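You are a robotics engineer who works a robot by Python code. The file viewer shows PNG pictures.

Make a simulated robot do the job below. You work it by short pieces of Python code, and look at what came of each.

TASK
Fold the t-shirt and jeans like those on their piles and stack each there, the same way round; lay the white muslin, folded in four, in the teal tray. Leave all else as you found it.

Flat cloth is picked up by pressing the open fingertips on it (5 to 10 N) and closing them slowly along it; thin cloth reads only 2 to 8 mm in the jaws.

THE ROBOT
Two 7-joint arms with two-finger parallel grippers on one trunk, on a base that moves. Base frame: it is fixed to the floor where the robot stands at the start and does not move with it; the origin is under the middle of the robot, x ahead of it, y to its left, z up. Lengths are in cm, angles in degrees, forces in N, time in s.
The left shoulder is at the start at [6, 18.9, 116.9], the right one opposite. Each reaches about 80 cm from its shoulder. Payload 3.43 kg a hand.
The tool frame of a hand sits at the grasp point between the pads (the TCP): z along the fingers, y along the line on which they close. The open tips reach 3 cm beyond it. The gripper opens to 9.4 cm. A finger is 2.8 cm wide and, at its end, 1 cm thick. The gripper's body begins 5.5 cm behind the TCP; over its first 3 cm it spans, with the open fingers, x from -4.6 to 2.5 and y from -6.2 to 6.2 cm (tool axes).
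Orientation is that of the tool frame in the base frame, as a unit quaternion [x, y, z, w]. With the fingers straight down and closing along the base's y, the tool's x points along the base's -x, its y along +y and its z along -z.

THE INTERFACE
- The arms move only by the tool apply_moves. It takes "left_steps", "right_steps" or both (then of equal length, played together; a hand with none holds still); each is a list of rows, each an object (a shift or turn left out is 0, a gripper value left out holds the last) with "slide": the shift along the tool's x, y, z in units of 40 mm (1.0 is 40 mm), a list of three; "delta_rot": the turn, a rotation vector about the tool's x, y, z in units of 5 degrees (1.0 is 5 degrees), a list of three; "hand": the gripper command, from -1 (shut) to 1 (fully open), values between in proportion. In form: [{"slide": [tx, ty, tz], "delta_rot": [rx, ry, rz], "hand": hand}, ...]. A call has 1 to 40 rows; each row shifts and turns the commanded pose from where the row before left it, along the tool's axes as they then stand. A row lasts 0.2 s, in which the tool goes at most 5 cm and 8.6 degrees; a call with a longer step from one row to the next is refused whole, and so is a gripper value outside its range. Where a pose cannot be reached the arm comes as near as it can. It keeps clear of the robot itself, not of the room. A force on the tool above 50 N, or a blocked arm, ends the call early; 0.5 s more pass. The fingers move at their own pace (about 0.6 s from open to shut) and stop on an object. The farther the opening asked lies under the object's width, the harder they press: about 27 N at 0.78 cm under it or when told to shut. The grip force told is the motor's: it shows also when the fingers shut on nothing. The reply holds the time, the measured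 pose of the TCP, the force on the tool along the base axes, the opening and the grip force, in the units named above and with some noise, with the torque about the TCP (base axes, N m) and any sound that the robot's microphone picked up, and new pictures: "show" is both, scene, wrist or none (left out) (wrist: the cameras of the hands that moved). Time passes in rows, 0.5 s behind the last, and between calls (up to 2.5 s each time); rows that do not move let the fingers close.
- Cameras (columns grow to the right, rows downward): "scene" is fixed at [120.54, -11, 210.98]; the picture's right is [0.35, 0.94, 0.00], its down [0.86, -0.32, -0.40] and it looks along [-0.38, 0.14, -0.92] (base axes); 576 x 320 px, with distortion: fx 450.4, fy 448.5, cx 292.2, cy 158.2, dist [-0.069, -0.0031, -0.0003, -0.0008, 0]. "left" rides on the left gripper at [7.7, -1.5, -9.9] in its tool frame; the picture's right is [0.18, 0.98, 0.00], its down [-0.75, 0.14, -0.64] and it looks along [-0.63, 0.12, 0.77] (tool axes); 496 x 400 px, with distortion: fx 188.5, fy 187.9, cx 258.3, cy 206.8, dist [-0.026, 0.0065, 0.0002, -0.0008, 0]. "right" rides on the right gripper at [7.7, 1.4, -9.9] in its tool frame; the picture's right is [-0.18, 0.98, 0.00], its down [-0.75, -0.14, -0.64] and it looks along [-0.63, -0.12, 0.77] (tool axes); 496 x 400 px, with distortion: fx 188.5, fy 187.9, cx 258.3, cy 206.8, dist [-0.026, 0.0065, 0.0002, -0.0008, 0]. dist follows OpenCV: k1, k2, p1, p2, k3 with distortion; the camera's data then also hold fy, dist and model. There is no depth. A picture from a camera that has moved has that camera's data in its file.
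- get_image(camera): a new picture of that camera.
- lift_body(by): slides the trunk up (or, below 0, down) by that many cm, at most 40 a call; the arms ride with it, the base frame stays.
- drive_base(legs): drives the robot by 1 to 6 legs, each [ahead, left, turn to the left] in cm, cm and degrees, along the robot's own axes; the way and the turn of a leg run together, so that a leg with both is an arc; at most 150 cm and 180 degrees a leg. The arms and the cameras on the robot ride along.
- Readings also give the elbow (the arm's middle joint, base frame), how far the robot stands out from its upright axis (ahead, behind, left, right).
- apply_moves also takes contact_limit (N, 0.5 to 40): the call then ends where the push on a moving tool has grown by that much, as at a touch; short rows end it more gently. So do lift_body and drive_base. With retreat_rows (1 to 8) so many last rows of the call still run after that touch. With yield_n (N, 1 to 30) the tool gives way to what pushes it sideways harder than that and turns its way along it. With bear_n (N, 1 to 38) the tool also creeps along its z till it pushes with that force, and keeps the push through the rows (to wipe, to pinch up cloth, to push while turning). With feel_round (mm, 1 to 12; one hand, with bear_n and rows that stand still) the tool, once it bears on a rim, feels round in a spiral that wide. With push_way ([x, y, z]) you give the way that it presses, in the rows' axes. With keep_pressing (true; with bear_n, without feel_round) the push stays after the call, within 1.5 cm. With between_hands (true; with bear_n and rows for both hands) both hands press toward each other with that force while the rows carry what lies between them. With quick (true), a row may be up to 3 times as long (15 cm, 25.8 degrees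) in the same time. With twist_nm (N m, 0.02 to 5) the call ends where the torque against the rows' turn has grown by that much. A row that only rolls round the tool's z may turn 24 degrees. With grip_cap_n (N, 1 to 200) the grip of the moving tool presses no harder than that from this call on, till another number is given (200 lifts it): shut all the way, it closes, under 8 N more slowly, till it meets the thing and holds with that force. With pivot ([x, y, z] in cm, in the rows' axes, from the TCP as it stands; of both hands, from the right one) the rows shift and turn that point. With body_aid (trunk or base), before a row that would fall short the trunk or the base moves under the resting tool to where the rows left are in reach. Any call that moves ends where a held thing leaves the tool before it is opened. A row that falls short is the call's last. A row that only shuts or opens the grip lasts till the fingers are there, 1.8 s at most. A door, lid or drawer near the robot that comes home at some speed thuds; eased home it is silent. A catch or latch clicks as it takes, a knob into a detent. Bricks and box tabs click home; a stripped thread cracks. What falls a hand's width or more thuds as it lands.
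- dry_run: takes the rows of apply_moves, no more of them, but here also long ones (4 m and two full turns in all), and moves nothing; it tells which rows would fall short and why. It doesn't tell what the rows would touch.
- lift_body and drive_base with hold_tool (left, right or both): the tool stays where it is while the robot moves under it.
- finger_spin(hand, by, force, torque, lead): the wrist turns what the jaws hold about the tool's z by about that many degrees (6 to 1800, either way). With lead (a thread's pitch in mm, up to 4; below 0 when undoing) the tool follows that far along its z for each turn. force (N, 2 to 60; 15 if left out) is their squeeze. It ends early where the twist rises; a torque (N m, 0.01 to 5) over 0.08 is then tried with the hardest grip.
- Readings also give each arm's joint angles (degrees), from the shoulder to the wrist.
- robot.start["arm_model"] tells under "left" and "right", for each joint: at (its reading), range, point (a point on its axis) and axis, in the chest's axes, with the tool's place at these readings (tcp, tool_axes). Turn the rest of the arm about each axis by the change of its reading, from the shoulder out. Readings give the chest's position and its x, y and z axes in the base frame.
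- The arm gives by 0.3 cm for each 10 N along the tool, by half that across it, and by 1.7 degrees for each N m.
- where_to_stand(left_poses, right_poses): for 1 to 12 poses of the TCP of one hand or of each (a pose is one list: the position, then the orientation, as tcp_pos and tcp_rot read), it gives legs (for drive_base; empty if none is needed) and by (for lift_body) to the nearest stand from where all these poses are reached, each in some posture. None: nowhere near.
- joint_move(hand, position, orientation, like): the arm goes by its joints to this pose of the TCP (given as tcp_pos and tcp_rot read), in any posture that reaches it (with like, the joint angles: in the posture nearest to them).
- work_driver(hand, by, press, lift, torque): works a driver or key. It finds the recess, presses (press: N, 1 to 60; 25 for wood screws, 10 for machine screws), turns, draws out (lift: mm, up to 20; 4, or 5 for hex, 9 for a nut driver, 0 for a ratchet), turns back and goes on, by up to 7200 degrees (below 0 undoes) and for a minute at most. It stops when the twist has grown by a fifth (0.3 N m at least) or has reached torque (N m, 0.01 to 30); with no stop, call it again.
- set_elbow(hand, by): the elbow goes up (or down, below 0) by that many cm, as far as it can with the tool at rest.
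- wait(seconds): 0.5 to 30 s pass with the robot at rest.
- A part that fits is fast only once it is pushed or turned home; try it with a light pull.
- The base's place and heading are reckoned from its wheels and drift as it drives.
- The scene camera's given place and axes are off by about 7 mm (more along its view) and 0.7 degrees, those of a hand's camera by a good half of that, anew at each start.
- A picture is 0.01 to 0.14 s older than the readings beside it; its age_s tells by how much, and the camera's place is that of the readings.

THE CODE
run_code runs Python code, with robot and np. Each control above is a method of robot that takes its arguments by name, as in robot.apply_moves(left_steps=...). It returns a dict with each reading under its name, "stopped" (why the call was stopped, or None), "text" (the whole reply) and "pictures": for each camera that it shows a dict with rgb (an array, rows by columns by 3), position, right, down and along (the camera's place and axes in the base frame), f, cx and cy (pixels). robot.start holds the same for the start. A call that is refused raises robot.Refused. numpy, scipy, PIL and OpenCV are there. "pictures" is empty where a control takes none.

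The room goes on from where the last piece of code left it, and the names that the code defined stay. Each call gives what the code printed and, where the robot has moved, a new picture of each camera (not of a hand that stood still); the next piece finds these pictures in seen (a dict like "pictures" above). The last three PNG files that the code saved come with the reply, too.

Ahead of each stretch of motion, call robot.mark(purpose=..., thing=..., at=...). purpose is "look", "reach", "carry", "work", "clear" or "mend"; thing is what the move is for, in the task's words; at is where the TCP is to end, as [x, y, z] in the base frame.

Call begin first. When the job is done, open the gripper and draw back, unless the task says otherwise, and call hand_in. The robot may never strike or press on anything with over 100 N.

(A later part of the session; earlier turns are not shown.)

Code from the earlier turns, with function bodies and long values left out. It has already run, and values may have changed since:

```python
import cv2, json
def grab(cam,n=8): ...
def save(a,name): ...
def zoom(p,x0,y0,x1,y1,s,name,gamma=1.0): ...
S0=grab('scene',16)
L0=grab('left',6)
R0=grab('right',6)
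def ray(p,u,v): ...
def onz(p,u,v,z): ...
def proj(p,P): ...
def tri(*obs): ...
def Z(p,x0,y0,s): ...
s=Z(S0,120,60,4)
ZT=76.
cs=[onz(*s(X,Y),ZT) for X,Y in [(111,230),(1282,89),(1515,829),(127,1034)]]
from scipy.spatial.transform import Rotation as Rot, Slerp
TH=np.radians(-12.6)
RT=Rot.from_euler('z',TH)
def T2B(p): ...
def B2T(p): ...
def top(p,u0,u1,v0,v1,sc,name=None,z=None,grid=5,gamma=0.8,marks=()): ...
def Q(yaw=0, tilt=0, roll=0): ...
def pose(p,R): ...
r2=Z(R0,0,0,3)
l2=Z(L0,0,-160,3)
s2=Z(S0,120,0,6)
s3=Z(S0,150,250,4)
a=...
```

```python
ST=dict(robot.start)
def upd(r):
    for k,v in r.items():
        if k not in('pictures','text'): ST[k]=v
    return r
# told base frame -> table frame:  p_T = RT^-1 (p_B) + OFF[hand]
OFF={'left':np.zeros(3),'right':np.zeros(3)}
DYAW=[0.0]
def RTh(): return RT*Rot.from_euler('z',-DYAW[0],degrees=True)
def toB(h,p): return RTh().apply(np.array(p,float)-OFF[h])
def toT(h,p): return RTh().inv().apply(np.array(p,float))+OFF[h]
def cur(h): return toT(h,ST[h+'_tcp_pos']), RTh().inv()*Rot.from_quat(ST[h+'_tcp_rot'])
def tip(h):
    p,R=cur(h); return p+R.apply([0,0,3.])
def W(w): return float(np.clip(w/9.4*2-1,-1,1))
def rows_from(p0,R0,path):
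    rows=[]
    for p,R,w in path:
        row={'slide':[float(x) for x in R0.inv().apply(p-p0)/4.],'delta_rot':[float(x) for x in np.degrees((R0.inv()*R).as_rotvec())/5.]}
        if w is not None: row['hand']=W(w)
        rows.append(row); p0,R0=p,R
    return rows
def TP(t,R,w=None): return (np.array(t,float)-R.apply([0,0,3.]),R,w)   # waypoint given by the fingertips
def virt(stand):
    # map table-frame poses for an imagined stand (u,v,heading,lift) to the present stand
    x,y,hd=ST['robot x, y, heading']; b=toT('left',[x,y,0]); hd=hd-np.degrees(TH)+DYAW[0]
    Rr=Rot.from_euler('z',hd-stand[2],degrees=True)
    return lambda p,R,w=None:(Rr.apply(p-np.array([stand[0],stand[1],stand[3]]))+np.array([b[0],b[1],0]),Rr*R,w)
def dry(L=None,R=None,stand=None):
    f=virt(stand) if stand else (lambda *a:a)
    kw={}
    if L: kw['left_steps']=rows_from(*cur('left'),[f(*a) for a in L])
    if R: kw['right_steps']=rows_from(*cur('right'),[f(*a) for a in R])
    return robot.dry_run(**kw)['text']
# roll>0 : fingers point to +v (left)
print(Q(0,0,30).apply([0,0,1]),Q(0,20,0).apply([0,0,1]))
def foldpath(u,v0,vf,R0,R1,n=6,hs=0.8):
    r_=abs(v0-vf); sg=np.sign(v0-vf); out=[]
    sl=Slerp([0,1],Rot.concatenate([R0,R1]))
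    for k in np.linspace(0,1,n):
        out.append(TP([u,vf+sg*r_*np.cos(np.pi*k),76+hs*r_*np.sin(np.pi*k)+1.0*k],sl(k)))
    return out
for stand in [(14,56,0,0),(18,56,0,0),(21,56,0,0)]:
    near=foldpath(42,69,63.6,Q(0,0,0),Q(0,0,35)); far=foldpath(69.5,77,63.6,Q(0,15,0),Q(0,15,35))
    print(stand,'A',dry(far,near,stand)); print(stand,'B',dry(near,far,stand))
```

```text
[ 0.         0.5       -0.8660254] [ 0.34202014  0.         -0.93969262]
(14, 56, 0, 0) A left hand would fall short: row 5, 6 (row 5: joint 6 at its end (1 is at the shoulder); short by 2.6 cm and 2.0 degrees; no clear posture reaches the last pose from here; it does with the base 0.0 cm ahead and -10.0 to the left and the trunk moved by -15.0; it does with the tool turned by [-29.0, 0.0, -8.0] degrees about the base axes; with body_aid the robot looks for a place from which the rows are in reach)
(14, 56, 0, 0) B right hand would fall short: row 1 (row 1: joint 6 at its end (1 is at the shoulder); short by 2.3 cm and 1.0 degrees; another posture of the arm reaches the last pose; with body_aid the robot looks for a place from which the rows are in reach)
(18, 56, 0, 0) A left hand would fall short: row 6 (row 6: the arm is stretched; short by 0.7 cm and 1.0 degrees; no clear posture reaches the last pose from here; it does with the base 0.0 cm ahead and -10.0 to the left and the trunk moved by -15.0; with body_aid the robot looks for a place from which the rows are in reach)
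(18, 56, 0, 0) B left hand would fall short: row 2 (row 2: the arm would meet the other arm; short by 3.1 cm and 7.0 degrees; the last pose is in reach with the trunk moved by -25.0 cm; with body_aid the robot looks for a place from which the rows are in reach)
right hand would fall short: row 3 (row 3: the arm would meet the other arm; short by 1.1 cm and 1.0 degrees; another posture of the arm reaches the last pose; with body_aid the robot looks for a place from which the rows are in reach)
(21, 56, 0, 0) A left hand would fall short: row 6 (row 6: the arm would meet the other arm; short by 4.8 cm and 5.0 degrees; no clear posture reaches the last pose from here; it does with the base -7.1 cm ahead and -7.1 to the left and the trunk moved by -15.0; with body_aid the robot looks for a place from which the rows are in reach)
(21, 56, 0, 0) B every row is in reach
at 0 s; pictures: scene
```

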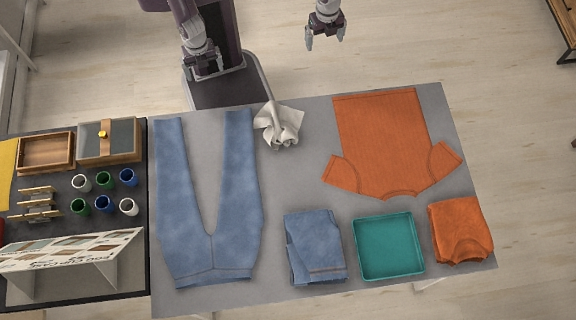

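```python
from scipy.interpolate import PchipInterpolator
def spline(keys,ts=None):
    # keys: list of (p,R,w); returns f(s) for s in 0..1
    P=np.array([k[0] for k in keys]); Rs=Rot.concatenate([k[1] for k in keys])
    if ts is None:
        d=[max(np.linalg.norm(P[i+1]-P[i]),np.degrees((Rs[i].inv()*Rs[i+1]).magnitude())*0.55,0.05) for i in range(len(keys)-1)]
        ts=np.r_[0,np.cumsum(d)]
    ts=np.array(ts,float)/ts[-1]
    fp=PchipInterpolator(ts,P); sl=Slerp(ts,Rs)
    ws=[k[2] for k in keys]; iw=[i for i,w in enumerate(ws) if w is not None]
    def f(s):
        s=float(np.clip(s,0,1))
        return fp(s),sl(s),(float(np.interp(s,ts[iw],[ws[i] for i in iw])) if iw and s>=ts[iw[0]] else None)
    return f
def ease(x,a=0.22):
    vm=1/(1-a)
    return vm*x*x/(2*a) if x<a else (1-vm*(1-x)**2/(2*a) if x>1-a else vm*(x-a/2))
def plan(L=None,R=None,step=4.0,rot=7.5,ts=None,nmin=2,start=None):
    fs={}
    for h,k in (('left',L),('right',R)):
        if k:
            p,Rr=start[h][:2] if start else cur(h)
            w0=ST[h+'_width'] if k[0][2] is not None and k[0][2]>0 else None
            fs[h]=spline([(p,Rr,w0)]+list(k),ts)
    for n in range(nmin,200):
        out={h:[f(ease(i/n)) for i in range(n+1)] for h,f in fs.items()}
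        if all(np.linalg.norm(a[0]-b[0])<=step and np.degrees((a[1].inv()*b[1]).magnitude())<=rot for o in out.values() for a,b in zip(o,o[1:])): break
    return {h:o[1:] for h,o in out.items()}
def show(r=None):
    if r is not None and r.get('stopped'): print('STOPPED',r['stopped'])
    for h in('left','right'):
        p,R=cur(h)
        print(h,'tip',tip(h).round(2),'z',R.apply([0,0,1]).round(2),'y',R.apply([0,1,0]).round(2),'w',ST[h+'_width'],'F',ST[h+'_ft_force'],'q',np.round(ST[h+'_joint angles']).astype(int))
def run(paths,**kw):
    n=len(next(iter(paths.values())))
    rows={h:rows_from(*cur(h),pa) for h,pa in paths.items()}
    for i in range(0,n,40):
        r=upd(robot.apply_moves(**{h+'_steps':v[i:i+40] for h,v in rows.items()},**kw))
        extra=[x for x in r['text'].split('\n') if not x.startswith(('time','left_','right_','trunk travel','robot x','stands out','chest'))]
        if extra: print(extra)
        if r['stopped']: break
    show(r); return r
def check(paths,stand=None):
    n=len(next(iter(paths.values()))); k=int(np.ceil(n/40)); idx=list(range(n-1,-1,-k))[::-1]
    t=dry(*[[paths[h][i] for i in idx] if h in paths else None for h in('left','right')],stand=stand); print(n,'rows:',t); return t
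def mark(purpose,thing,p,h='left'): robot.mark(purpose=purpose,thing=thing,at=[float(x) for x in toB(h,p)])
VC=55.6
for stand in [(21,55.6,0,0),(21,55.6,0,5),(21,55.6,0,-4)]:
  for tilt in (15,25):
    near=[TP([48,72,88],Q())]+foldpath(42,67,64,Q(0,0,0),Q(0,0,25)); far=[TP([66,62,88],Q(0,tilt))]+foldpath(69.5,75,64,Q(0,tilt,0),Q(0,tilt,35))
    print(stand,tilt,'B',dry(near,far,stand))
```

```text
(21, 55.6, 0, 0) 15 B left hand would fall short: row 2, 3, 4, 5, 6, 7 (row 2: the arm would meet the robot's body; short by 13.0 cm and 0.0 degrees; another posture of the arm reaches the last pose; with body_aid the robot looks for a place from which the rows are in reach)
(21, 55.6, 0, 0) 25 B left hand would fall short: row 2, 3, 4, 5, 6, 7 (row 2: the arm would meet the robot's body; short by 13.0 cm and 0.0 degrees; another posture of the arm reaches the last pose; with body_aid the robot looks for a place from which the rows are in reach)
right hand would fall short: row 2, 3 (row 2: the arm would meet the other arm; short by 2.8 cm and 0.0 degrees; another posture of the arm reaches the last pose; with body_aid the robot looks for a place from which the rows are in reach)
(21, 55.6, 0, 5) 15 B left hand would fall short: row 2, 3 (row 2: the arm would meet the other arm; short by 2.5 cm and 0.0 degrees; another posture of the arm reaches the last pose; with body_aid the robot looks for a place from which the rows are in reach)
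right hand would fall short: row 3 (row 3: the arm would meet the other arm; short by 5.0 cm and 6.0 degrees; another posture of the arm reaches the last pose; with body_aid the robot looks for a place from which the rows are in reach)
(21, 55.6, 0, 5) 25 B every row is in reach
(21, 55.6, 0, -4) 15 B left hand would fall short: row 2, 3, 4, 5, 6, 7 (row 2: the arm would meet the robot's body; short by 13.0 cm and 0.0 degrees; the last pose is in reach with the trunk moved by 5.0 cm; with body_aid the robot looks for a place from which the rows are in reach)
(21, 55.6, 0, -4) 25 B left hand would fall short: row 2, 3, 4, 5, 6, 7 (row 2: the arm would meet the robot's body; short by 13.0 cm and 0.0 degrees; the last pose is in reach with the trunk moved by 5.0 cm; with body_aid the robot looks for a place from which the rows are in reach)
right hand would fall short: row 2 (row 2: the arm would meet the other arm; short by 2.7 cm and 0.0 degrees; another posture of the arm reaches the last pose; with body_aid the robot looks for a place from which the rows are in reach)
at 0 s; pictures: scene
```

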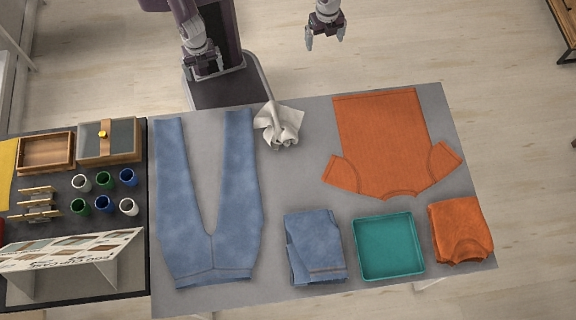

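```python
import time,re
def nfail(t):
    if 'every row' in t: return 'ok'
    return ' | '.join(m[0][0]+':'+m[1]+' '+m[2][-22:]+' '+m[3] for m in re.findall(r'(left|right) hand would fall short: row ([\d, ]+) \(row \d+: ([^;]*); short by ([\d.]+)',t)) or t[:80]
t0=time.time()
for stand in [(16,42,20,0),(19,44,20,0),(19,44,20,4),(19,40,30,0),(22,42,30,0),(22,42,30,4),(22,38,40,0),(18,48,15,2)]:
    res=[]
    for sg in (1,-1):
        near=[TP([46,VC+sg*12+4,88],Q())]+foldpath(42,VC+sg*11.5,VC+sg*8.4,Q(0,0,0),Q(0,0,sg*25)); far=[TP([66,VC+sg*12-6,88],Q(0,20))]+foldpath(69.5,VC+sg*19.5,VC+sg*8.4,Q(0,20,0),Q(0,20,sg*30))
        res.append(nfail(dry(near,far,stand)))
    print(stand,res)
print(time.time()-t0)
```

```text
(16, 42, 20, 0) ['r:2 (1 is at the shoulder) 2.8', 'r:7 (1 is at the shoulder) 5.1']
(19, 44, 20, 0) ['ok', "l:2, 3, 4, 5  meet the robot's body 12.6 | r:7 (1 is at the shoulder) 2.3"]
(19, 44, 20, 4) ['r:2 the arm is stretched 0.7', 'r:7 (1 is at the shoulder) 2.3']
(19, 40, 30, 0) ['ok', "l:2, 3, 4, 5  meet the robot's body 10.7 | r:7 (1 is at the shoulder) 2.5"]
(22, 42, 30, 0) ['ok', "l:1, 2, 3, 4, 5, 6, 7  meet the robot's body 6.7 | r:7 uld meet the other arm 3.4"]
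(22, 42, 30, 4) ['ok', "l:1, 2, 3, 4, 5, 6, 7  meet the robot's body 6.7 | r:7 uld meet the other arm 5.7"]
(22, 38, 40, 0) ['ok', "l:1, 2, 3, 4, 5, 6  meet the robot's body 3.6"]
(18, 48, 15, 2) ['ok', "l:2, 3, 4, 5  meet the robot's body 12.0 | r:5, 7 uld meet the other arm 6.7"]
31.778934478759766
at 0 s; pictures: scene
```

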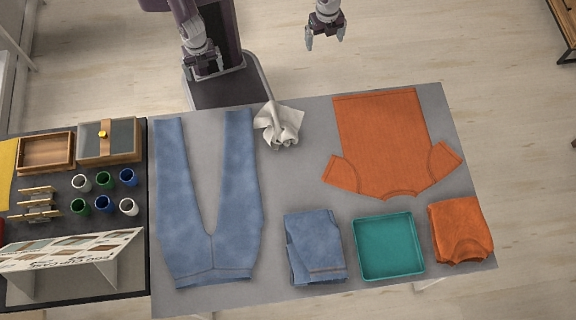

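```python
for stand in [(17,55.6,0,0),(18.5,55.6,0,3),(20,55.6,0,5),(21,55.6,0,8)]:
  for tilt in (30,40):
    sg=1
    near=[TP([46,VC+sg*14,88],Q())]+foldpath(42,VC+sg*11.5,VC+sg*8.4,Q(0,0,0),Q(0,0,sg*25)); far=[TP([66,VC+sg*6,86],Q(0,tilt))]+foldpath(69.5,VC+sg*19.5,VC+sg*8.4,Q(0,tilt,0),Q(0,tilt,sg*30))
    print(stand,tilt,nfail(dry(near,far,stand)))
```

```text
(17, 55.6, 0, 0) 30 l:3 uld meet the other arm 1.7 | r:2, 3 uld meet the other arm 6.6
(17, 55.6, 0, 0) 40 l:2 uld meet the other arm 2.3 | r:2, 5, 6, 7 uld meet the other arm 12.9
(18.5, 55.6, 0, 3) 30 l:2 uld meet the other arm 2.3 | r:2 uld meet the other arm 6.6
(18.5, 55.6, 0, 3) 40 l:2 uld meet the other arm 5.5 | r:2, 5, 6, 7 uld meet the other arm 12.7
(20, 55.6, 0, 5) 30 l:2 uld meet the other arm 4.4 | r:2 uld meet the other arm 7.2
(20, 55.6, 0, 5) 40 l:2 uld meet the other arm 4.6 | r:2, 5, 6, 7 uld meet the other arm 12.7
(21, 55.6, 0, 8) 30 l:2 uld meet the other arm 5.5 | r:2, 5, 6, 7 uld meet the other arm 7.6
(21, 55.6, 0, 8) 40 l:2 uld meet the other arm 8.7 | r:2, 5, 6, 7 uld meet the other arm 11.9
at 0 s; pictures: scene
```

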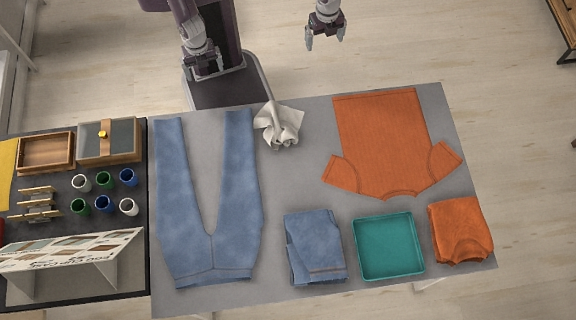

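```python
def G(yaw=0,fw=0,lf=0):
    # hand yawed, then leaned so that the fingers point fw degrees ahead (+u) and lf degrees to the left (+v)
    return Rot.from_rotvec([lf,-fw,0],degrees=True)*Q(yaw)
for stand in [(19.5,55.6,0,0),(20,55.6,0,3),(21,55.6,0,4)]:
  for tilt,nb in ((15,0),(25,0),(20,-10)):
    sg=1
    near=[TP([46,VC+sg*18,88],Q())]+foldpath(41.8,VC+sg*12.5,VC+sg*8.4,Q(0,nb,0),Q(0,nb,sg*20)); far=[TP([66,VC+sg*6,86],Q(20,tilt))]+foldpath(69.8,VC+sg*20.5,VC+sg*8.4,Q(31,tilt,0),G(-31,10,sg*30))
    print(stand,tilt,nb,nfail(dry(near,far,stand)))
```

```text
(19.5, 55.6, 0, 0) 15 0 l:2, 3, 4, 5, 6, 7  meet the robot's body 13.6
(19.5, 55.6, 0, 0) 25 0 l:2, 3, 4, 5, 6, 7  meet the robot's body 13.6
(19.5, 55.6, 0, 0) 20 -10 l:2, 3, 4, 5, 6, 7  meet the robot's body 13.0
(20, 55.6, 0, 3) 15 0 l:1, 2, 3, 4, 5, 6, 7  meet the robot's body 0.7
(20, 55.6, 0, 3) 25 0 l:1, 2, 3, 4, 5, 6, 7  meet the robot's body 0.7
(20, 55.6, 0, 3) 20 -10 l:1, 2, 3, 4, 5, 6, 7  meet the robot's body 0.7
(21, 55.6, 0, 4) 15 0 l:1, 2, 3, 4, 5, 6, 7  meet the robot's body 2.1
(21, 55.6, 0, 4) 25 0 l:1, 2, 3, 4, 5, 6, 7  meet the robot's body 2.1
(21, 55.6, 0, 4) 20 -10 l:1, 2, 3, 4, 5, 6, 7  meet the robot's body 2.1
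at 0 s; pictures: scene
```

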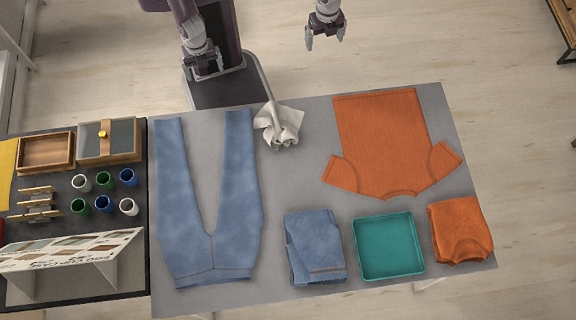

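```python
for lift in (0,4,8):
  for yaw in (0,90):
    o=[]
    for su in (14,16,18,20):
        near=[TP([50,VC+14,84],Q(yaw)),TP([46,VC+13,79],Q(yaw))]+foldpath(41.8,VC+12.5,VC+8.4,Q(yaw),G(yaw,0,20))
        o.append(nfail(dry(near,None,(su,VC,0,lift))))
    print(lift,yaw,o)
```

```text
0 0 ['l:8 uld meet the other arm 1.7', 'l:8 uld meet the other arm 1.9', 'l:7, 8 uld meet the other arm 0.9', 'l:7, 8 uld meet the other arm 0.8']
0 90 ['l:8 uld meet the other arm 1.7', 'l:8 uld meet the other arm 1.9', 'l:7, 8 uld meet the other arm 1.2', 'l:7, 8 uld meet the other arm 0.9']
4 0 ['l:8 uld meet the other arm 1.0', 'l:7, 8 uld meet the other arm 2.5', 'l:7, 8 uld meet the other arm 1.7', 'l:7 uld meet the other arm 1.1']
4 90 ['l:8 uld meet the other arm 1.0', 'l:7, 8 uld meet the other arm 2.5', 'l:7, 8 uld meet the other arm 1.2', 'l:7 uld meet the other arm 1.1']
8 0 ['l:8 uld meet the other arm 0.9', 'l:7, 8 uld meet the other arm 1.2', 'l:7, 8 uld meet the other arm 1.2', 'l:7 uld meet the other arm 1.9']
8 90 ['l:8 uld meet the other arm 0.6', 'l:7, 8 uld meet the other arm 1.2', 'l:7, 8 uld meet the other arm 1.2', 'l:7 uld meet the other arm 1.9']
at 0 s; pictures: scene
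```

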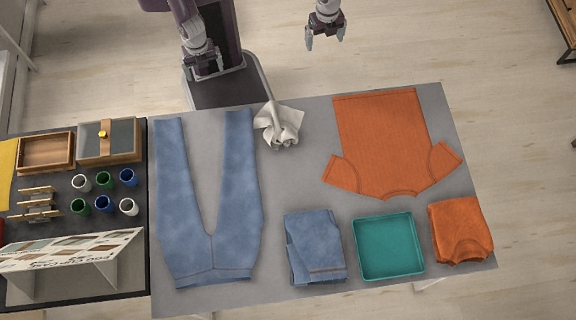

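```python
for stand in [(19,55.6,0,0),(20.5,55.6,0,2),(21,55.6,0,4)]:
  for tilt,nb in ((10,0),(20,0),(28,0)):
    sg=1
    near=[TP([50,VC+22,84],Q()),TP([44,VC+15,79],Q())]+foldpath(41.8,VC+sg*12.5,VC+sg*8.4,Q(0,nb,0),Q(0,nb,sg*20)); far=[TP([66,VC+sg*6,86],Q(20,tilt)),TP([69,VC+sg*17,80],Q(31,tilt))]+foldpath(69.8,VC+sg*20.5,VC+sg*8.4,Q(31,tilt,0),G(-31,10,sg*30))
    print(stand,tilt,nb,nfail(dry(near,far,stand)))
```

```text
(19, 55.6, 0, 0) 10 0 ok
(19, 55.6, 0, 0) 20 0 ok
(19, 55.6, 0, 0) 28 0 r:4 uld meet the other arm 1.2
(20.5, 55.6, 0, 2) 10 0 l:7 uld meet the other arm 1.6 | r:7 uld meet the other arm 4.9
(20.5, 55.6, 0, 2) 20 0 l:7 uld meet the other arm 1.7 | r:7 uld meet the other arm 4.9
(20.5, 55.6, 0, 2) 28 0 l:4, 8 uld meet the other arm 0.6 | r:4 uld meet the other arm 1.2
(21, 55.6, 0, 4) 10 0 l:7 uld meet the other arm 2.0 | r:7 uld meet the other arm 4.9
(21, 55.6, 0, 4) 20 0 r:6, 7 uld meet the other arm 5.9
(21, 55.6, 0, 4) 28 0 r:6 uld meet the other arm 2.0
at 0 s; pictures: scene
```

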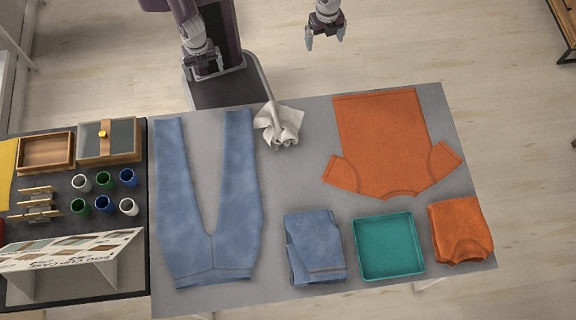

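```python
def base():
    x,y,hd=ST['robot x, y, heading']; b=toT('left',[x,y,0]); return b[0],b[1],hd-np.degrees(TH)+DYAW[0]
def leg(u,v,hd):
    bu,bv,bh=base(); t=np.radians(hd-bh)
    d=Rot.from_euler('z',-(np.radians(bh)+t/2)).apply([u-bu,v-bv,0])/np.sinc(t/2/np.pi)
    return [float(d[0]),float(d[1]),float(hd-bh)]
lg=leg(19,55.6,0); print(lg)
mark('reach','t-shirt',[59,85,98.7])
r=upd(robot.drive_base(legs=[lg])); print(r['text']); print(base()); show(r)
S1=grab('scene');L1=grab('left',4);R1=grab('right',4)
save(np.hstack([cv2.resize(p['rgb'],None,fx=2,fy=2,interpolation=cv2.INTER_CUBIC) for p in (L1,R1)]),'a.png')
```

```text
[24.967449490306002, 53.41515008422384, -12.5]
time: 3.5
left_tcp_pos: [76.9, 71.71, 98.8]
left_tcp_rot: [0.109, 0.994, -0.001, -0.004]
left_ft_force: [-0.2, 0.4, 0.0]
left_moment: [-0.04, -0.03, 0.0]
left_width: 9.41
left_gripper_force: 0.0
left_joint angles: [17.2, 21.6, 21.4, 106.8, 0.2, 30.7, -17.2]
left_elbow: [60.4, 70.49, 141.0]
right_tcp_pos: [62.52, 35.8, 92.88]
right_tcp_rot: [0.11, 0.994, 0.001, 0.004]
right_ft_force: [0.2, 0.2, 0.0]
right_moment: [-0.03, 0.04, -0.01]
right_width: 9.41
right_gripper_force: 0.0
right_joint angles: [-19.9, 21.8, 28.6, 117.1, -0.3, 12.0, 20.0]
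right_elbow: [53.09, 34.72, 139.09]
trunk travel left (down, up): [-74.1, 24.9]
robot x, y, heading: [31.2, 52.23, -12.5]
stands out: [46.0, 26.0, 36.0, 27.0]
chest position: [31.34, 51.81, 116.89]
chest axes: [[0.9755, -0.2198, -0.0008], [0.2198, 0.9755, 0.0007], [0.0006, -0.0009, 1.0]]
(np.float64(19.054981474347503), np.float64(57.77820160763291), np.float64(0.09999999999999964))
left tip [59.38 86.75 95.8 ] z [-0.01 -0.   -1.  ] y [-0.  1. -0.] w 9.41 F [-0.2, 0.4, 0.0] q [ 17  22  21 107   0  31 -17]
right tip [53.23 48.58 89.88] z [ 0.01  0.   -1.  ] y [0. 1. 0.] w 9.41 F [0.2, 0.2, 0.0] q [-20  22  29 117   0  12  20]
at 4 s; pictures: scene, right, left, a.png
```

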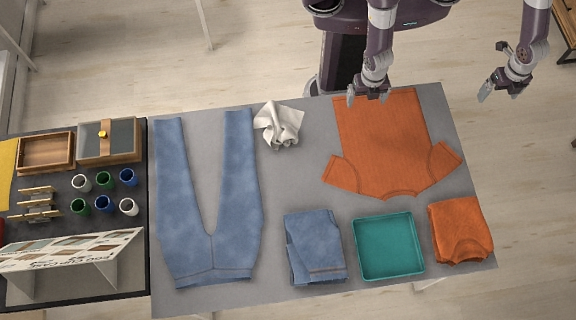

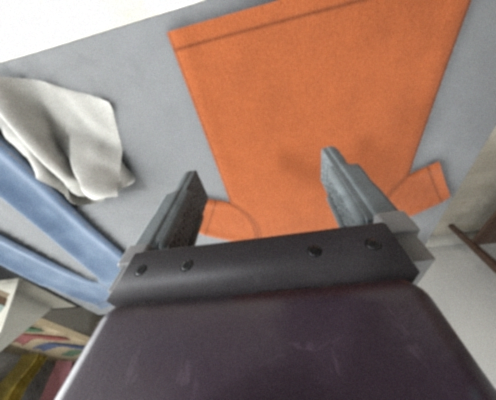

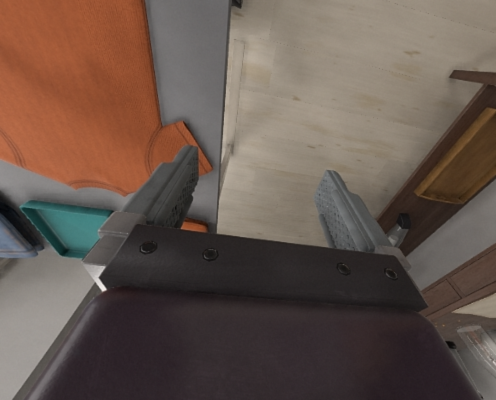

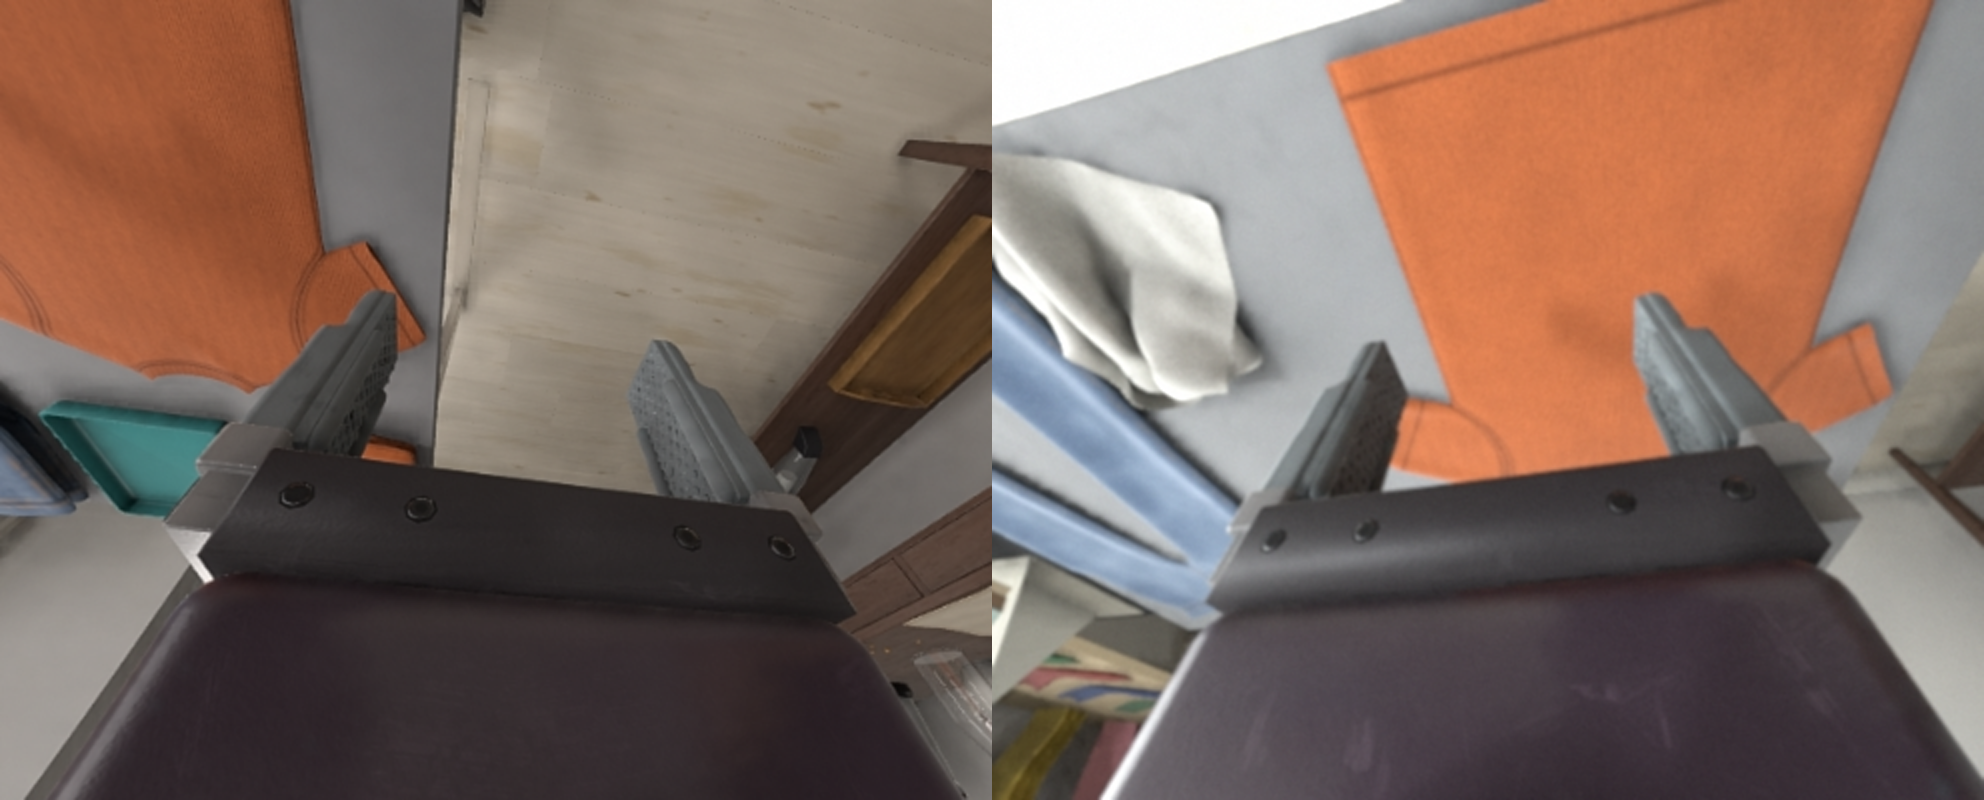

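```python
l1=Z(L1,0,0,2); r1=Z(R1,-496,0,2)
def TT(o,z=None): return B2T(onz(*o,ZT if z is None else z)).round(2)[:2]
feat={'hemR':(s(848,150),None,r1(1328,65)),'armpitL':(s(1249,344),l1(324,253),r1(1812,347)),'cuffL lo':(s(1288,322),l1(366,241),r1(1870,324)),'cuffL tip':(s(1371,404),l1(426,339),r1(1894,392)),
 'armpitR':(s(892,389),None,r1(1448,401)),'collarR':(s(1059,565),l1(151,380),None),'collarL':(s(1186,549),l1(249,394),None)}
for k,(a,b,c) in feat.items():
    print(k,[None if o is None else TT(o) for o in(a,b,c)], (B2T(tri(b,c)[0]).round(2),tri(b,c)[1]) if b and c else '')
for z in (75,75.5,76,76.5): print(z,np.linalg.norm(TT(r1(1328,65),z)-TT(r1(1894,392),z)),np.linalg.norm(TT(s(848,150),z)-TT(s(1371,404),z)),np.linalg.norm(TT(l1(151,380),z)-TT(l1(366,241),z)),np.linalg.norm(TT(s(1059,565),z)-TT(s(1288,322),z)))
save(np.hstack([top(p,35,105,25,85,12) for p in (L1,R1)]),'a.png')
zoom(L1,0,170,130,280,10,'b.png',0.6)
```

```text
hemR [array([40.32, 40.7 ]), None, array([42.34, 40.99])] 
armpitL [array([63.47, 70.63]), array([64.1 , 71.05]), array([65.43, 71.82])] (array([64.31, 71.16, 76.75]), [0.48, 0.48])
cuffL lo [array([61.94, 74.47]), array([62.48, 74.6 ]), array([64.02, 75.76])] (array([62.7 , 74.73, 77.02]), [0.54, 0.54])
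cuffL tip [array([70.23, 79.31]), array([70.7, 79.8]), array([71.87, 80.94])] (array([70.59, 79.83, 76.86]), [0.34, 0.34])
armpitR [array([63.35, 40.27]), None, array([65.36, 40.75])] 
collarR [array([80.18, 50.54]), array([81.02, 50.91]), None] 
collarL [array([80.32, 60.88]), array([81.04, 60.92]), None] 
75 51.53125750454766 49.210055882918894 31.000648380316175 30.310872636728885
75.5 50.60925211856029 49.024110394784316 30.55245489318329 30.20292204406719
76 49.67920490507069 48.83994471741343 30.082348645011077 30.088909917110662
76.5 48.74915794144551 48.66802851975823 29.632445056053005 29.974897831352152
at 4 s; pictures: a.png, b.png
```

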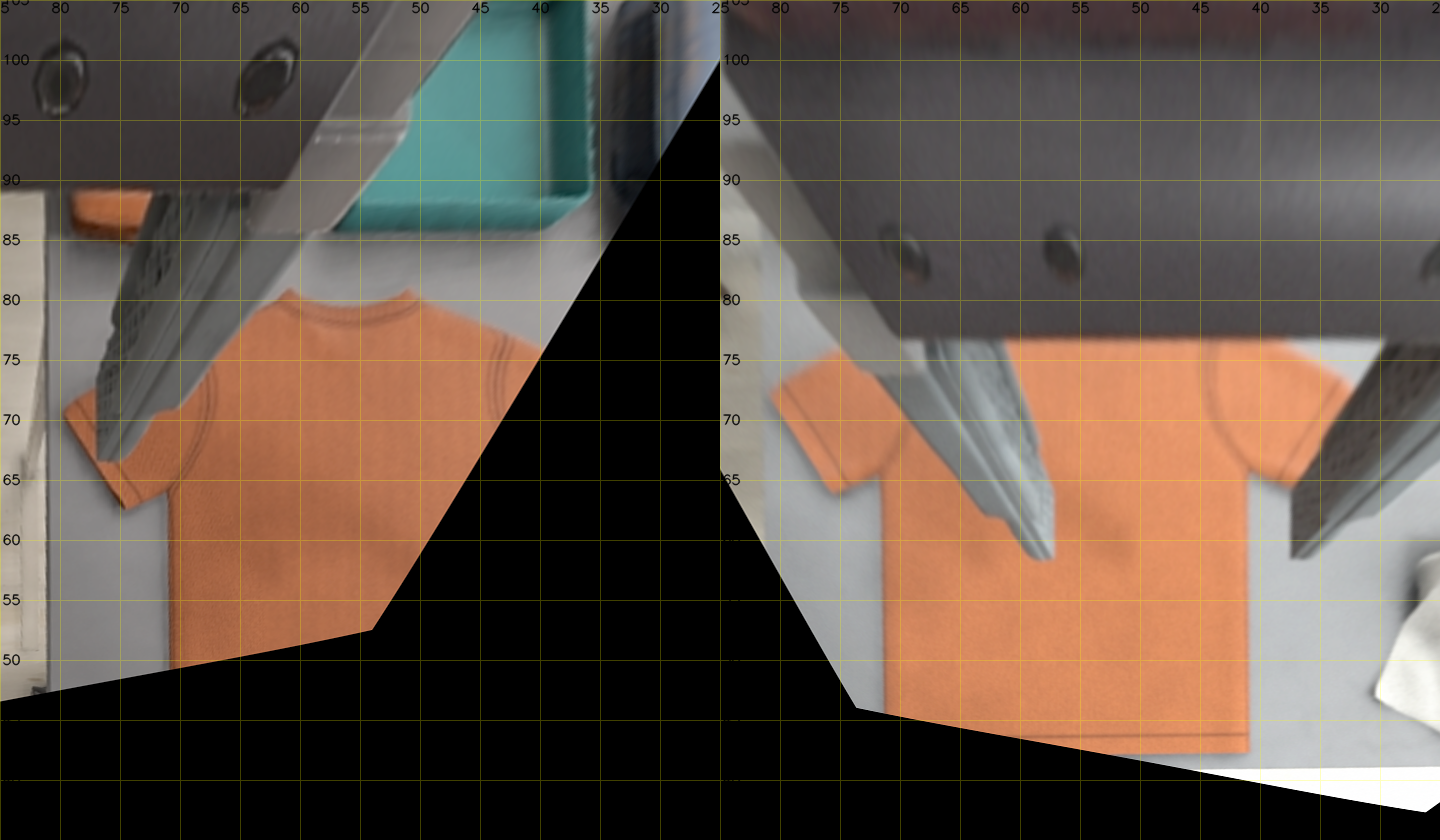

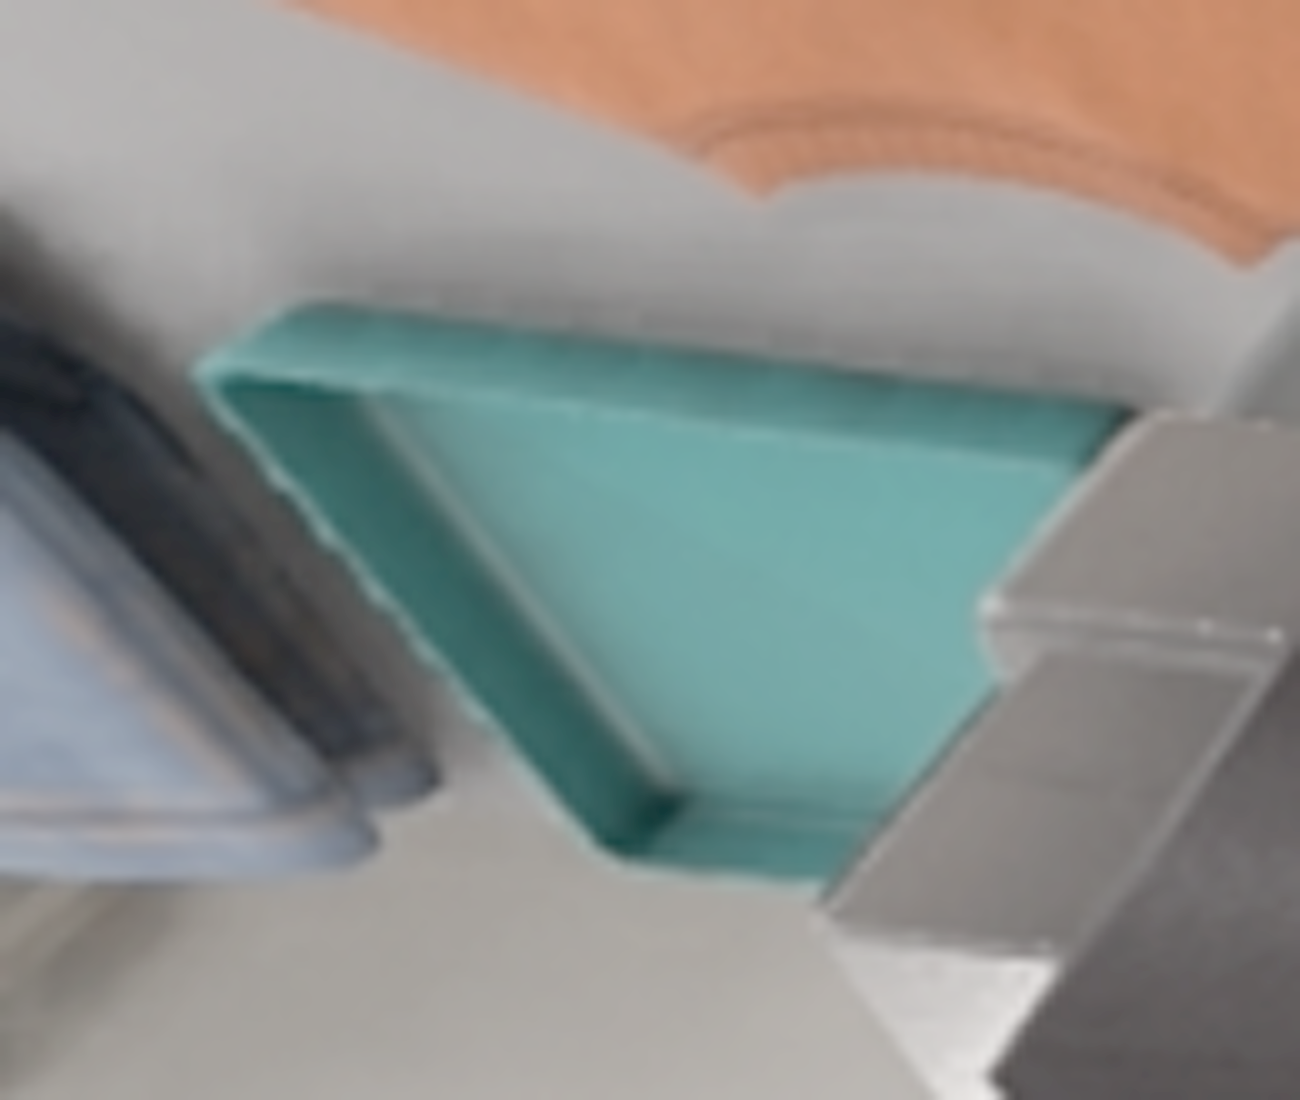

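```python
def toolpts(h,pts,st=None):
    st=st or ST
    return np.array(st[h+'_tcp_pos'])+Rot.from_quat(st[h+'_tcp_rot']).apply(np.array(pts,float))
def overlay(p,P,x0,y0,x1,y1,sc,gamma=0.7,col=(255,0,0)):
    a=cv2.resize(p['rgb'][y0:y1,x0:x1],None,fx=sc,fy=sc,interpolation=cv2.INTER_CUBIC); a=(255*(a/255.)**gamma).astype(np.uint8)
    for u,v in proj(p,P): cv2.circle(a,(int((u-x0+.5)*sc),int((v-y0+.5)*sc)),3,col,-1,cv2.LINE_AA)
    return a
pts=[[x,sg*y,3] for x in(-1.4,0,1.4) for y in (4.7,5.7) for sg in(1,-1)]
save(np.vstack([overlay(p,toolpts(h,pts),120,130,410,290,5) for h,p in(('left',L1),('right',R1))]),'a.png')
```

```text
at 4 s; pictures: a.png
```

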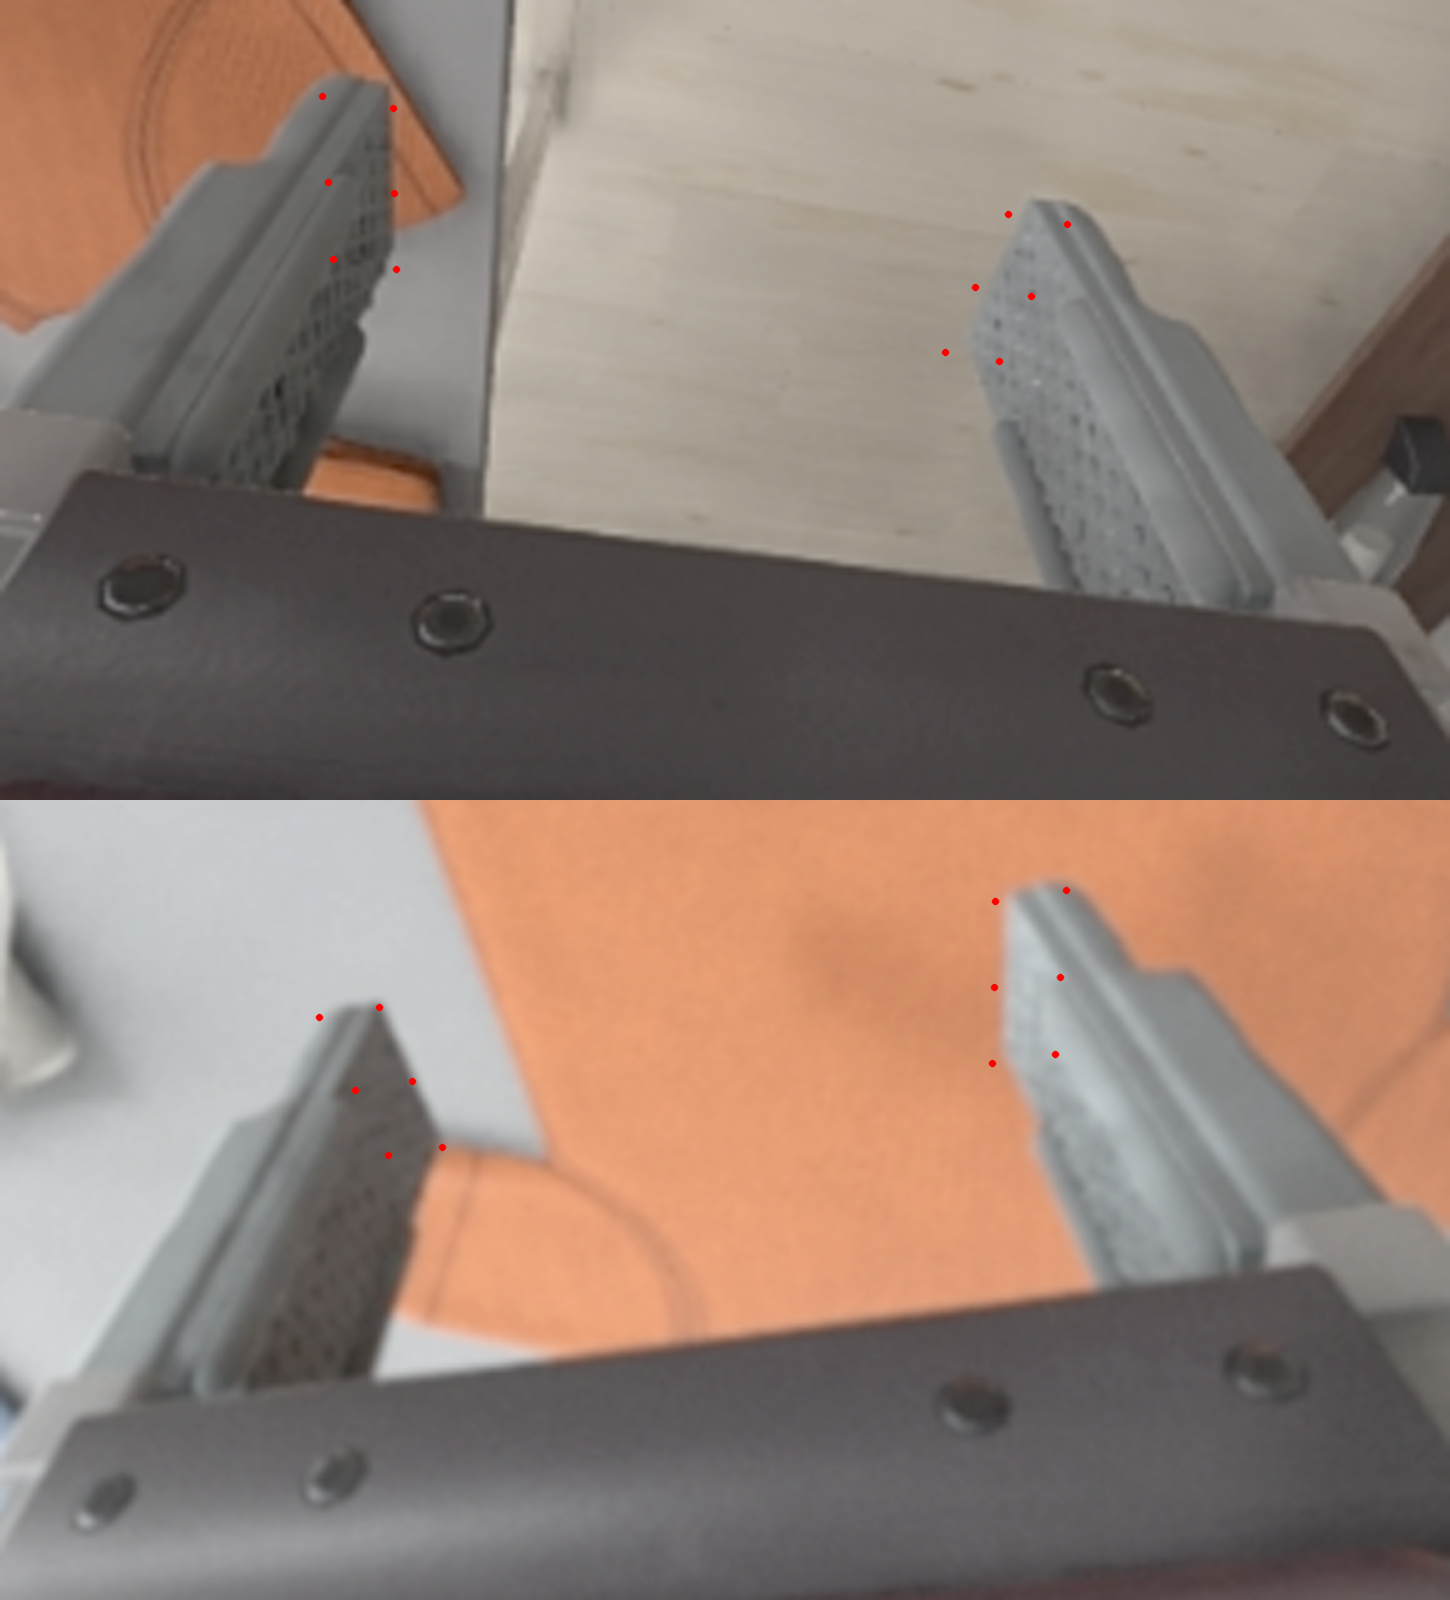

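```python
from scipy.optimize import least_squares
CAMD={}
tp=[[1.4,-4.7,3],[-1.4,-4.7,3],[1.4,4.7,3],[-1.4,4.7,3]]
for h,p,px in(('left',L1,[(388,85),(392,248),(1032,200),(968,335)]),('right',R1,[(381,203),(440,340),(1006,95),(1002,250)])):
    px=np.array([[120+(X+.5)/5-.5,130+(Y+.5)/5-.5] for X,Y in px]); Rt=Rot.from_quat(ST[h+'_tcp_rot'])
    def res(d):
        q=dict(p); q['position']=p['position']+Rt.apply(d); return (proj(q,toolpts(h,tp))-px).ravel()
    o=least_squares(res,np.zeros(3)); CAMD[h]=o.x; print(h,o.x.round(2),o.fun.round(1))
def hcam(h,n=4):
    # hand camera picture, corrected for its mount and moved into the scene map's frame
    p=grab(h,n); pos=p['position']+Rot.from_quat(ST[h+'_tcp_rot']).apply(CAMD[h])
    p['position']=T2B(toT(h,pos)); Rr=RT*RTh().inv()
    for k in('right','down','along'): p[k]=Rr.apply(p[k])
    return p
L1c=hcam('left');R1c=hcam('right')
def sub(o,p): return (p,)+o[1:]
for k,(a,b,c) in feat.items():
    print(k,TT(a),[None if o is None else [(TT(sub(o,p),z)-TT(a)).round(1) for z in (76,76.5)] for o,p in((b,L1c),(c,R1c))])
```

```text
left [-0.57 -0.05  0.38] [ 0.3 -0.7  0.2  0.9  0.1 -1.1 -0.7  1.2]
right [-0.17 -0.11  0.1 ] [-0.2 -0.8  0.7  0.3 -0.2 -0.7 -0.2  1.3]
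hemR [40.32 40.7 ] [None, [array([2.2, 0.2]), array([2.3, 0.4])]]
armpitL [63.47 70.63] [[array([1. , 0.5]), array([0.8, 0.8])], [array([2., 1.]), array([1.7, 0.6])]]
cuffL lo [61.94 74.47] [[array([1. , 0.2]), array([0.8, 0.4])], [array([2.2, 1.1]), array([1.8, 0.6])]]
cuffL tip [70.23 79.31] [[array([0.8, 0.5]), array([0.5, 0.6])], [array([1.7, 1.4]), array([1.2, 0.8])]]
armpitR [63.35 40.27] [None, [array([2.1, 0.4]), array([1.7, 0.6])]]
collarR [80.18 50.54] [[array([1.1, 0.7]), array([0.6, 1.2])], None]
collarL [80.32 60.88] [[array([0.9, 0.3]), array([0.5, 0.6])], None]
at 4 s; pictures: none, as the robot has not moved
```

```python
OFF['left'][:]=[-1.0,-0.5,0]; OFF['right'][:]=[-1.7,-0.6,0]
print(base())
def arc(p0,p1,R0,R1,h,n=5,w=None):
    sl=Slerp([0,1],Rot.concatenate([R0,R1])); p0=np.array(p0,float);p1=np.array(p1,float); out=[]
    for k in np.linspace(0,1,n+1)[1:]:
        c=(1-np.cos(np.pi*k))/2; p=p0+(p1-p0)*c; p[2]=p0[2]+(p1[2]-p0[2])*k+h*np.sin(np.pi*k)
        out.append(TP(p,sl(k),w))
    return out
for tilt in (10,15,18):
    RF=Q(30,tilt)
    La=[TP([50,77,85],Q(),4.5),TP([42.5,68.5,79],Q(),3.0)]; Ra=[TP([63,63,85],Q(18,tilt*.7),4.5),TP([69,75.5,79.3],RF,3.4)]
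    Lf=[TP([42,68.2,76],Q())]+arc([42,66.8,76],[42,61,77.2],Q(),G(0,0,25),3); Rf=[TP([69.6,76,76],RF)]+arc([70.4,74.6,76],[70.4,53.5,77.5],RF,G(-30,10,30),8.5)
    print(tilt,nfail(dry(La+Lf,Ra+Rf)))
```

```text
(np.float64(18.054981474347503), np.float64(57.27820160763291), np.float64(0.09999999999999964))
10 ok
15 ok
18 ok
at 4 s; pictures: scene
```

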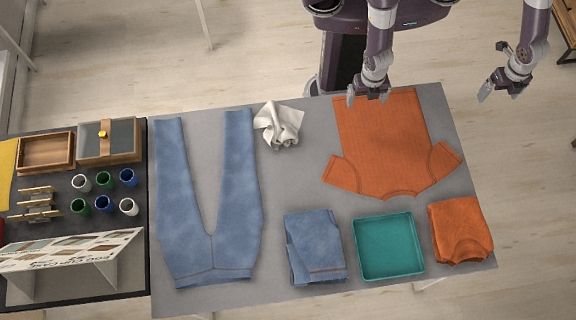

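```python
RF=Q(30,12)
La=[TP([49,76.5,85],Q(),4.5),TP([42.2,68.4,78.8],Q(),3.0)]; Ra=[TP([63,63,85],Q(18,8),4.5),TP([69.1,75.7,78.8],RF,3.4)]
P=plan(La,Ra); t=check(P)
if 'every row' in t:
    mark('reach','t-shirt',La[-1][0]); r=run(P)
    Lp=hcam('left');Rp=hcam('right')
    def both(Lp,Rp,name,g=0.75):
        a=np.hstack([cv2.resize(p['rgb'][:300],None,fx=2,fy=2,interpolation=cv2.INTER_CUBIC) for p in (Lp,Rp)]); save((255*(a/255.)**g).astype(np.uint8),name)
    both(Lp,Rp,'a.png')
    save(np.hstack([top(Lp,36,52,60,76,45,z=76.3,grid=1),top(Rp,61,77,68,84,45,z=76.3,grid=1)]),'b.png')
```

```text
12 rows: every row is in reach
["left joints allow a turn about the tool's z of: [100.0, -150.0]", "right joints allow a turn about the tool's z of: [150.0, -180.0]", 'the left forearm leant on something, up to 31 N', 'stops so far: 1', 'stopped in row 12 (right hand): the arm was blocked (forearm on the other arm); the commanded pose is now the measured one']
STOPPED stopped in row 12 (right hand): the arm was blocked (forearm on the other arm); the commanded pose is now the measured one
left tip [42.69 69.55 79.34] z [-0.01  0.   -1.  ] y [-0.  1.  0.] w 2.97 F [0.2, 0.3, 0.3] q [-19  25  56 113   0 -14  19]
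right tip [68.9  74.37 79.52] z [ 0.17  0.09 -0.98] y [-0.48  0.88  0.  ] w 3.56 F [0.2, 0.1, 0.2] q [-40  80  -2  57  -4  34  14]
at 7 s; pictures: scene, right, left, a.png, b.png
```

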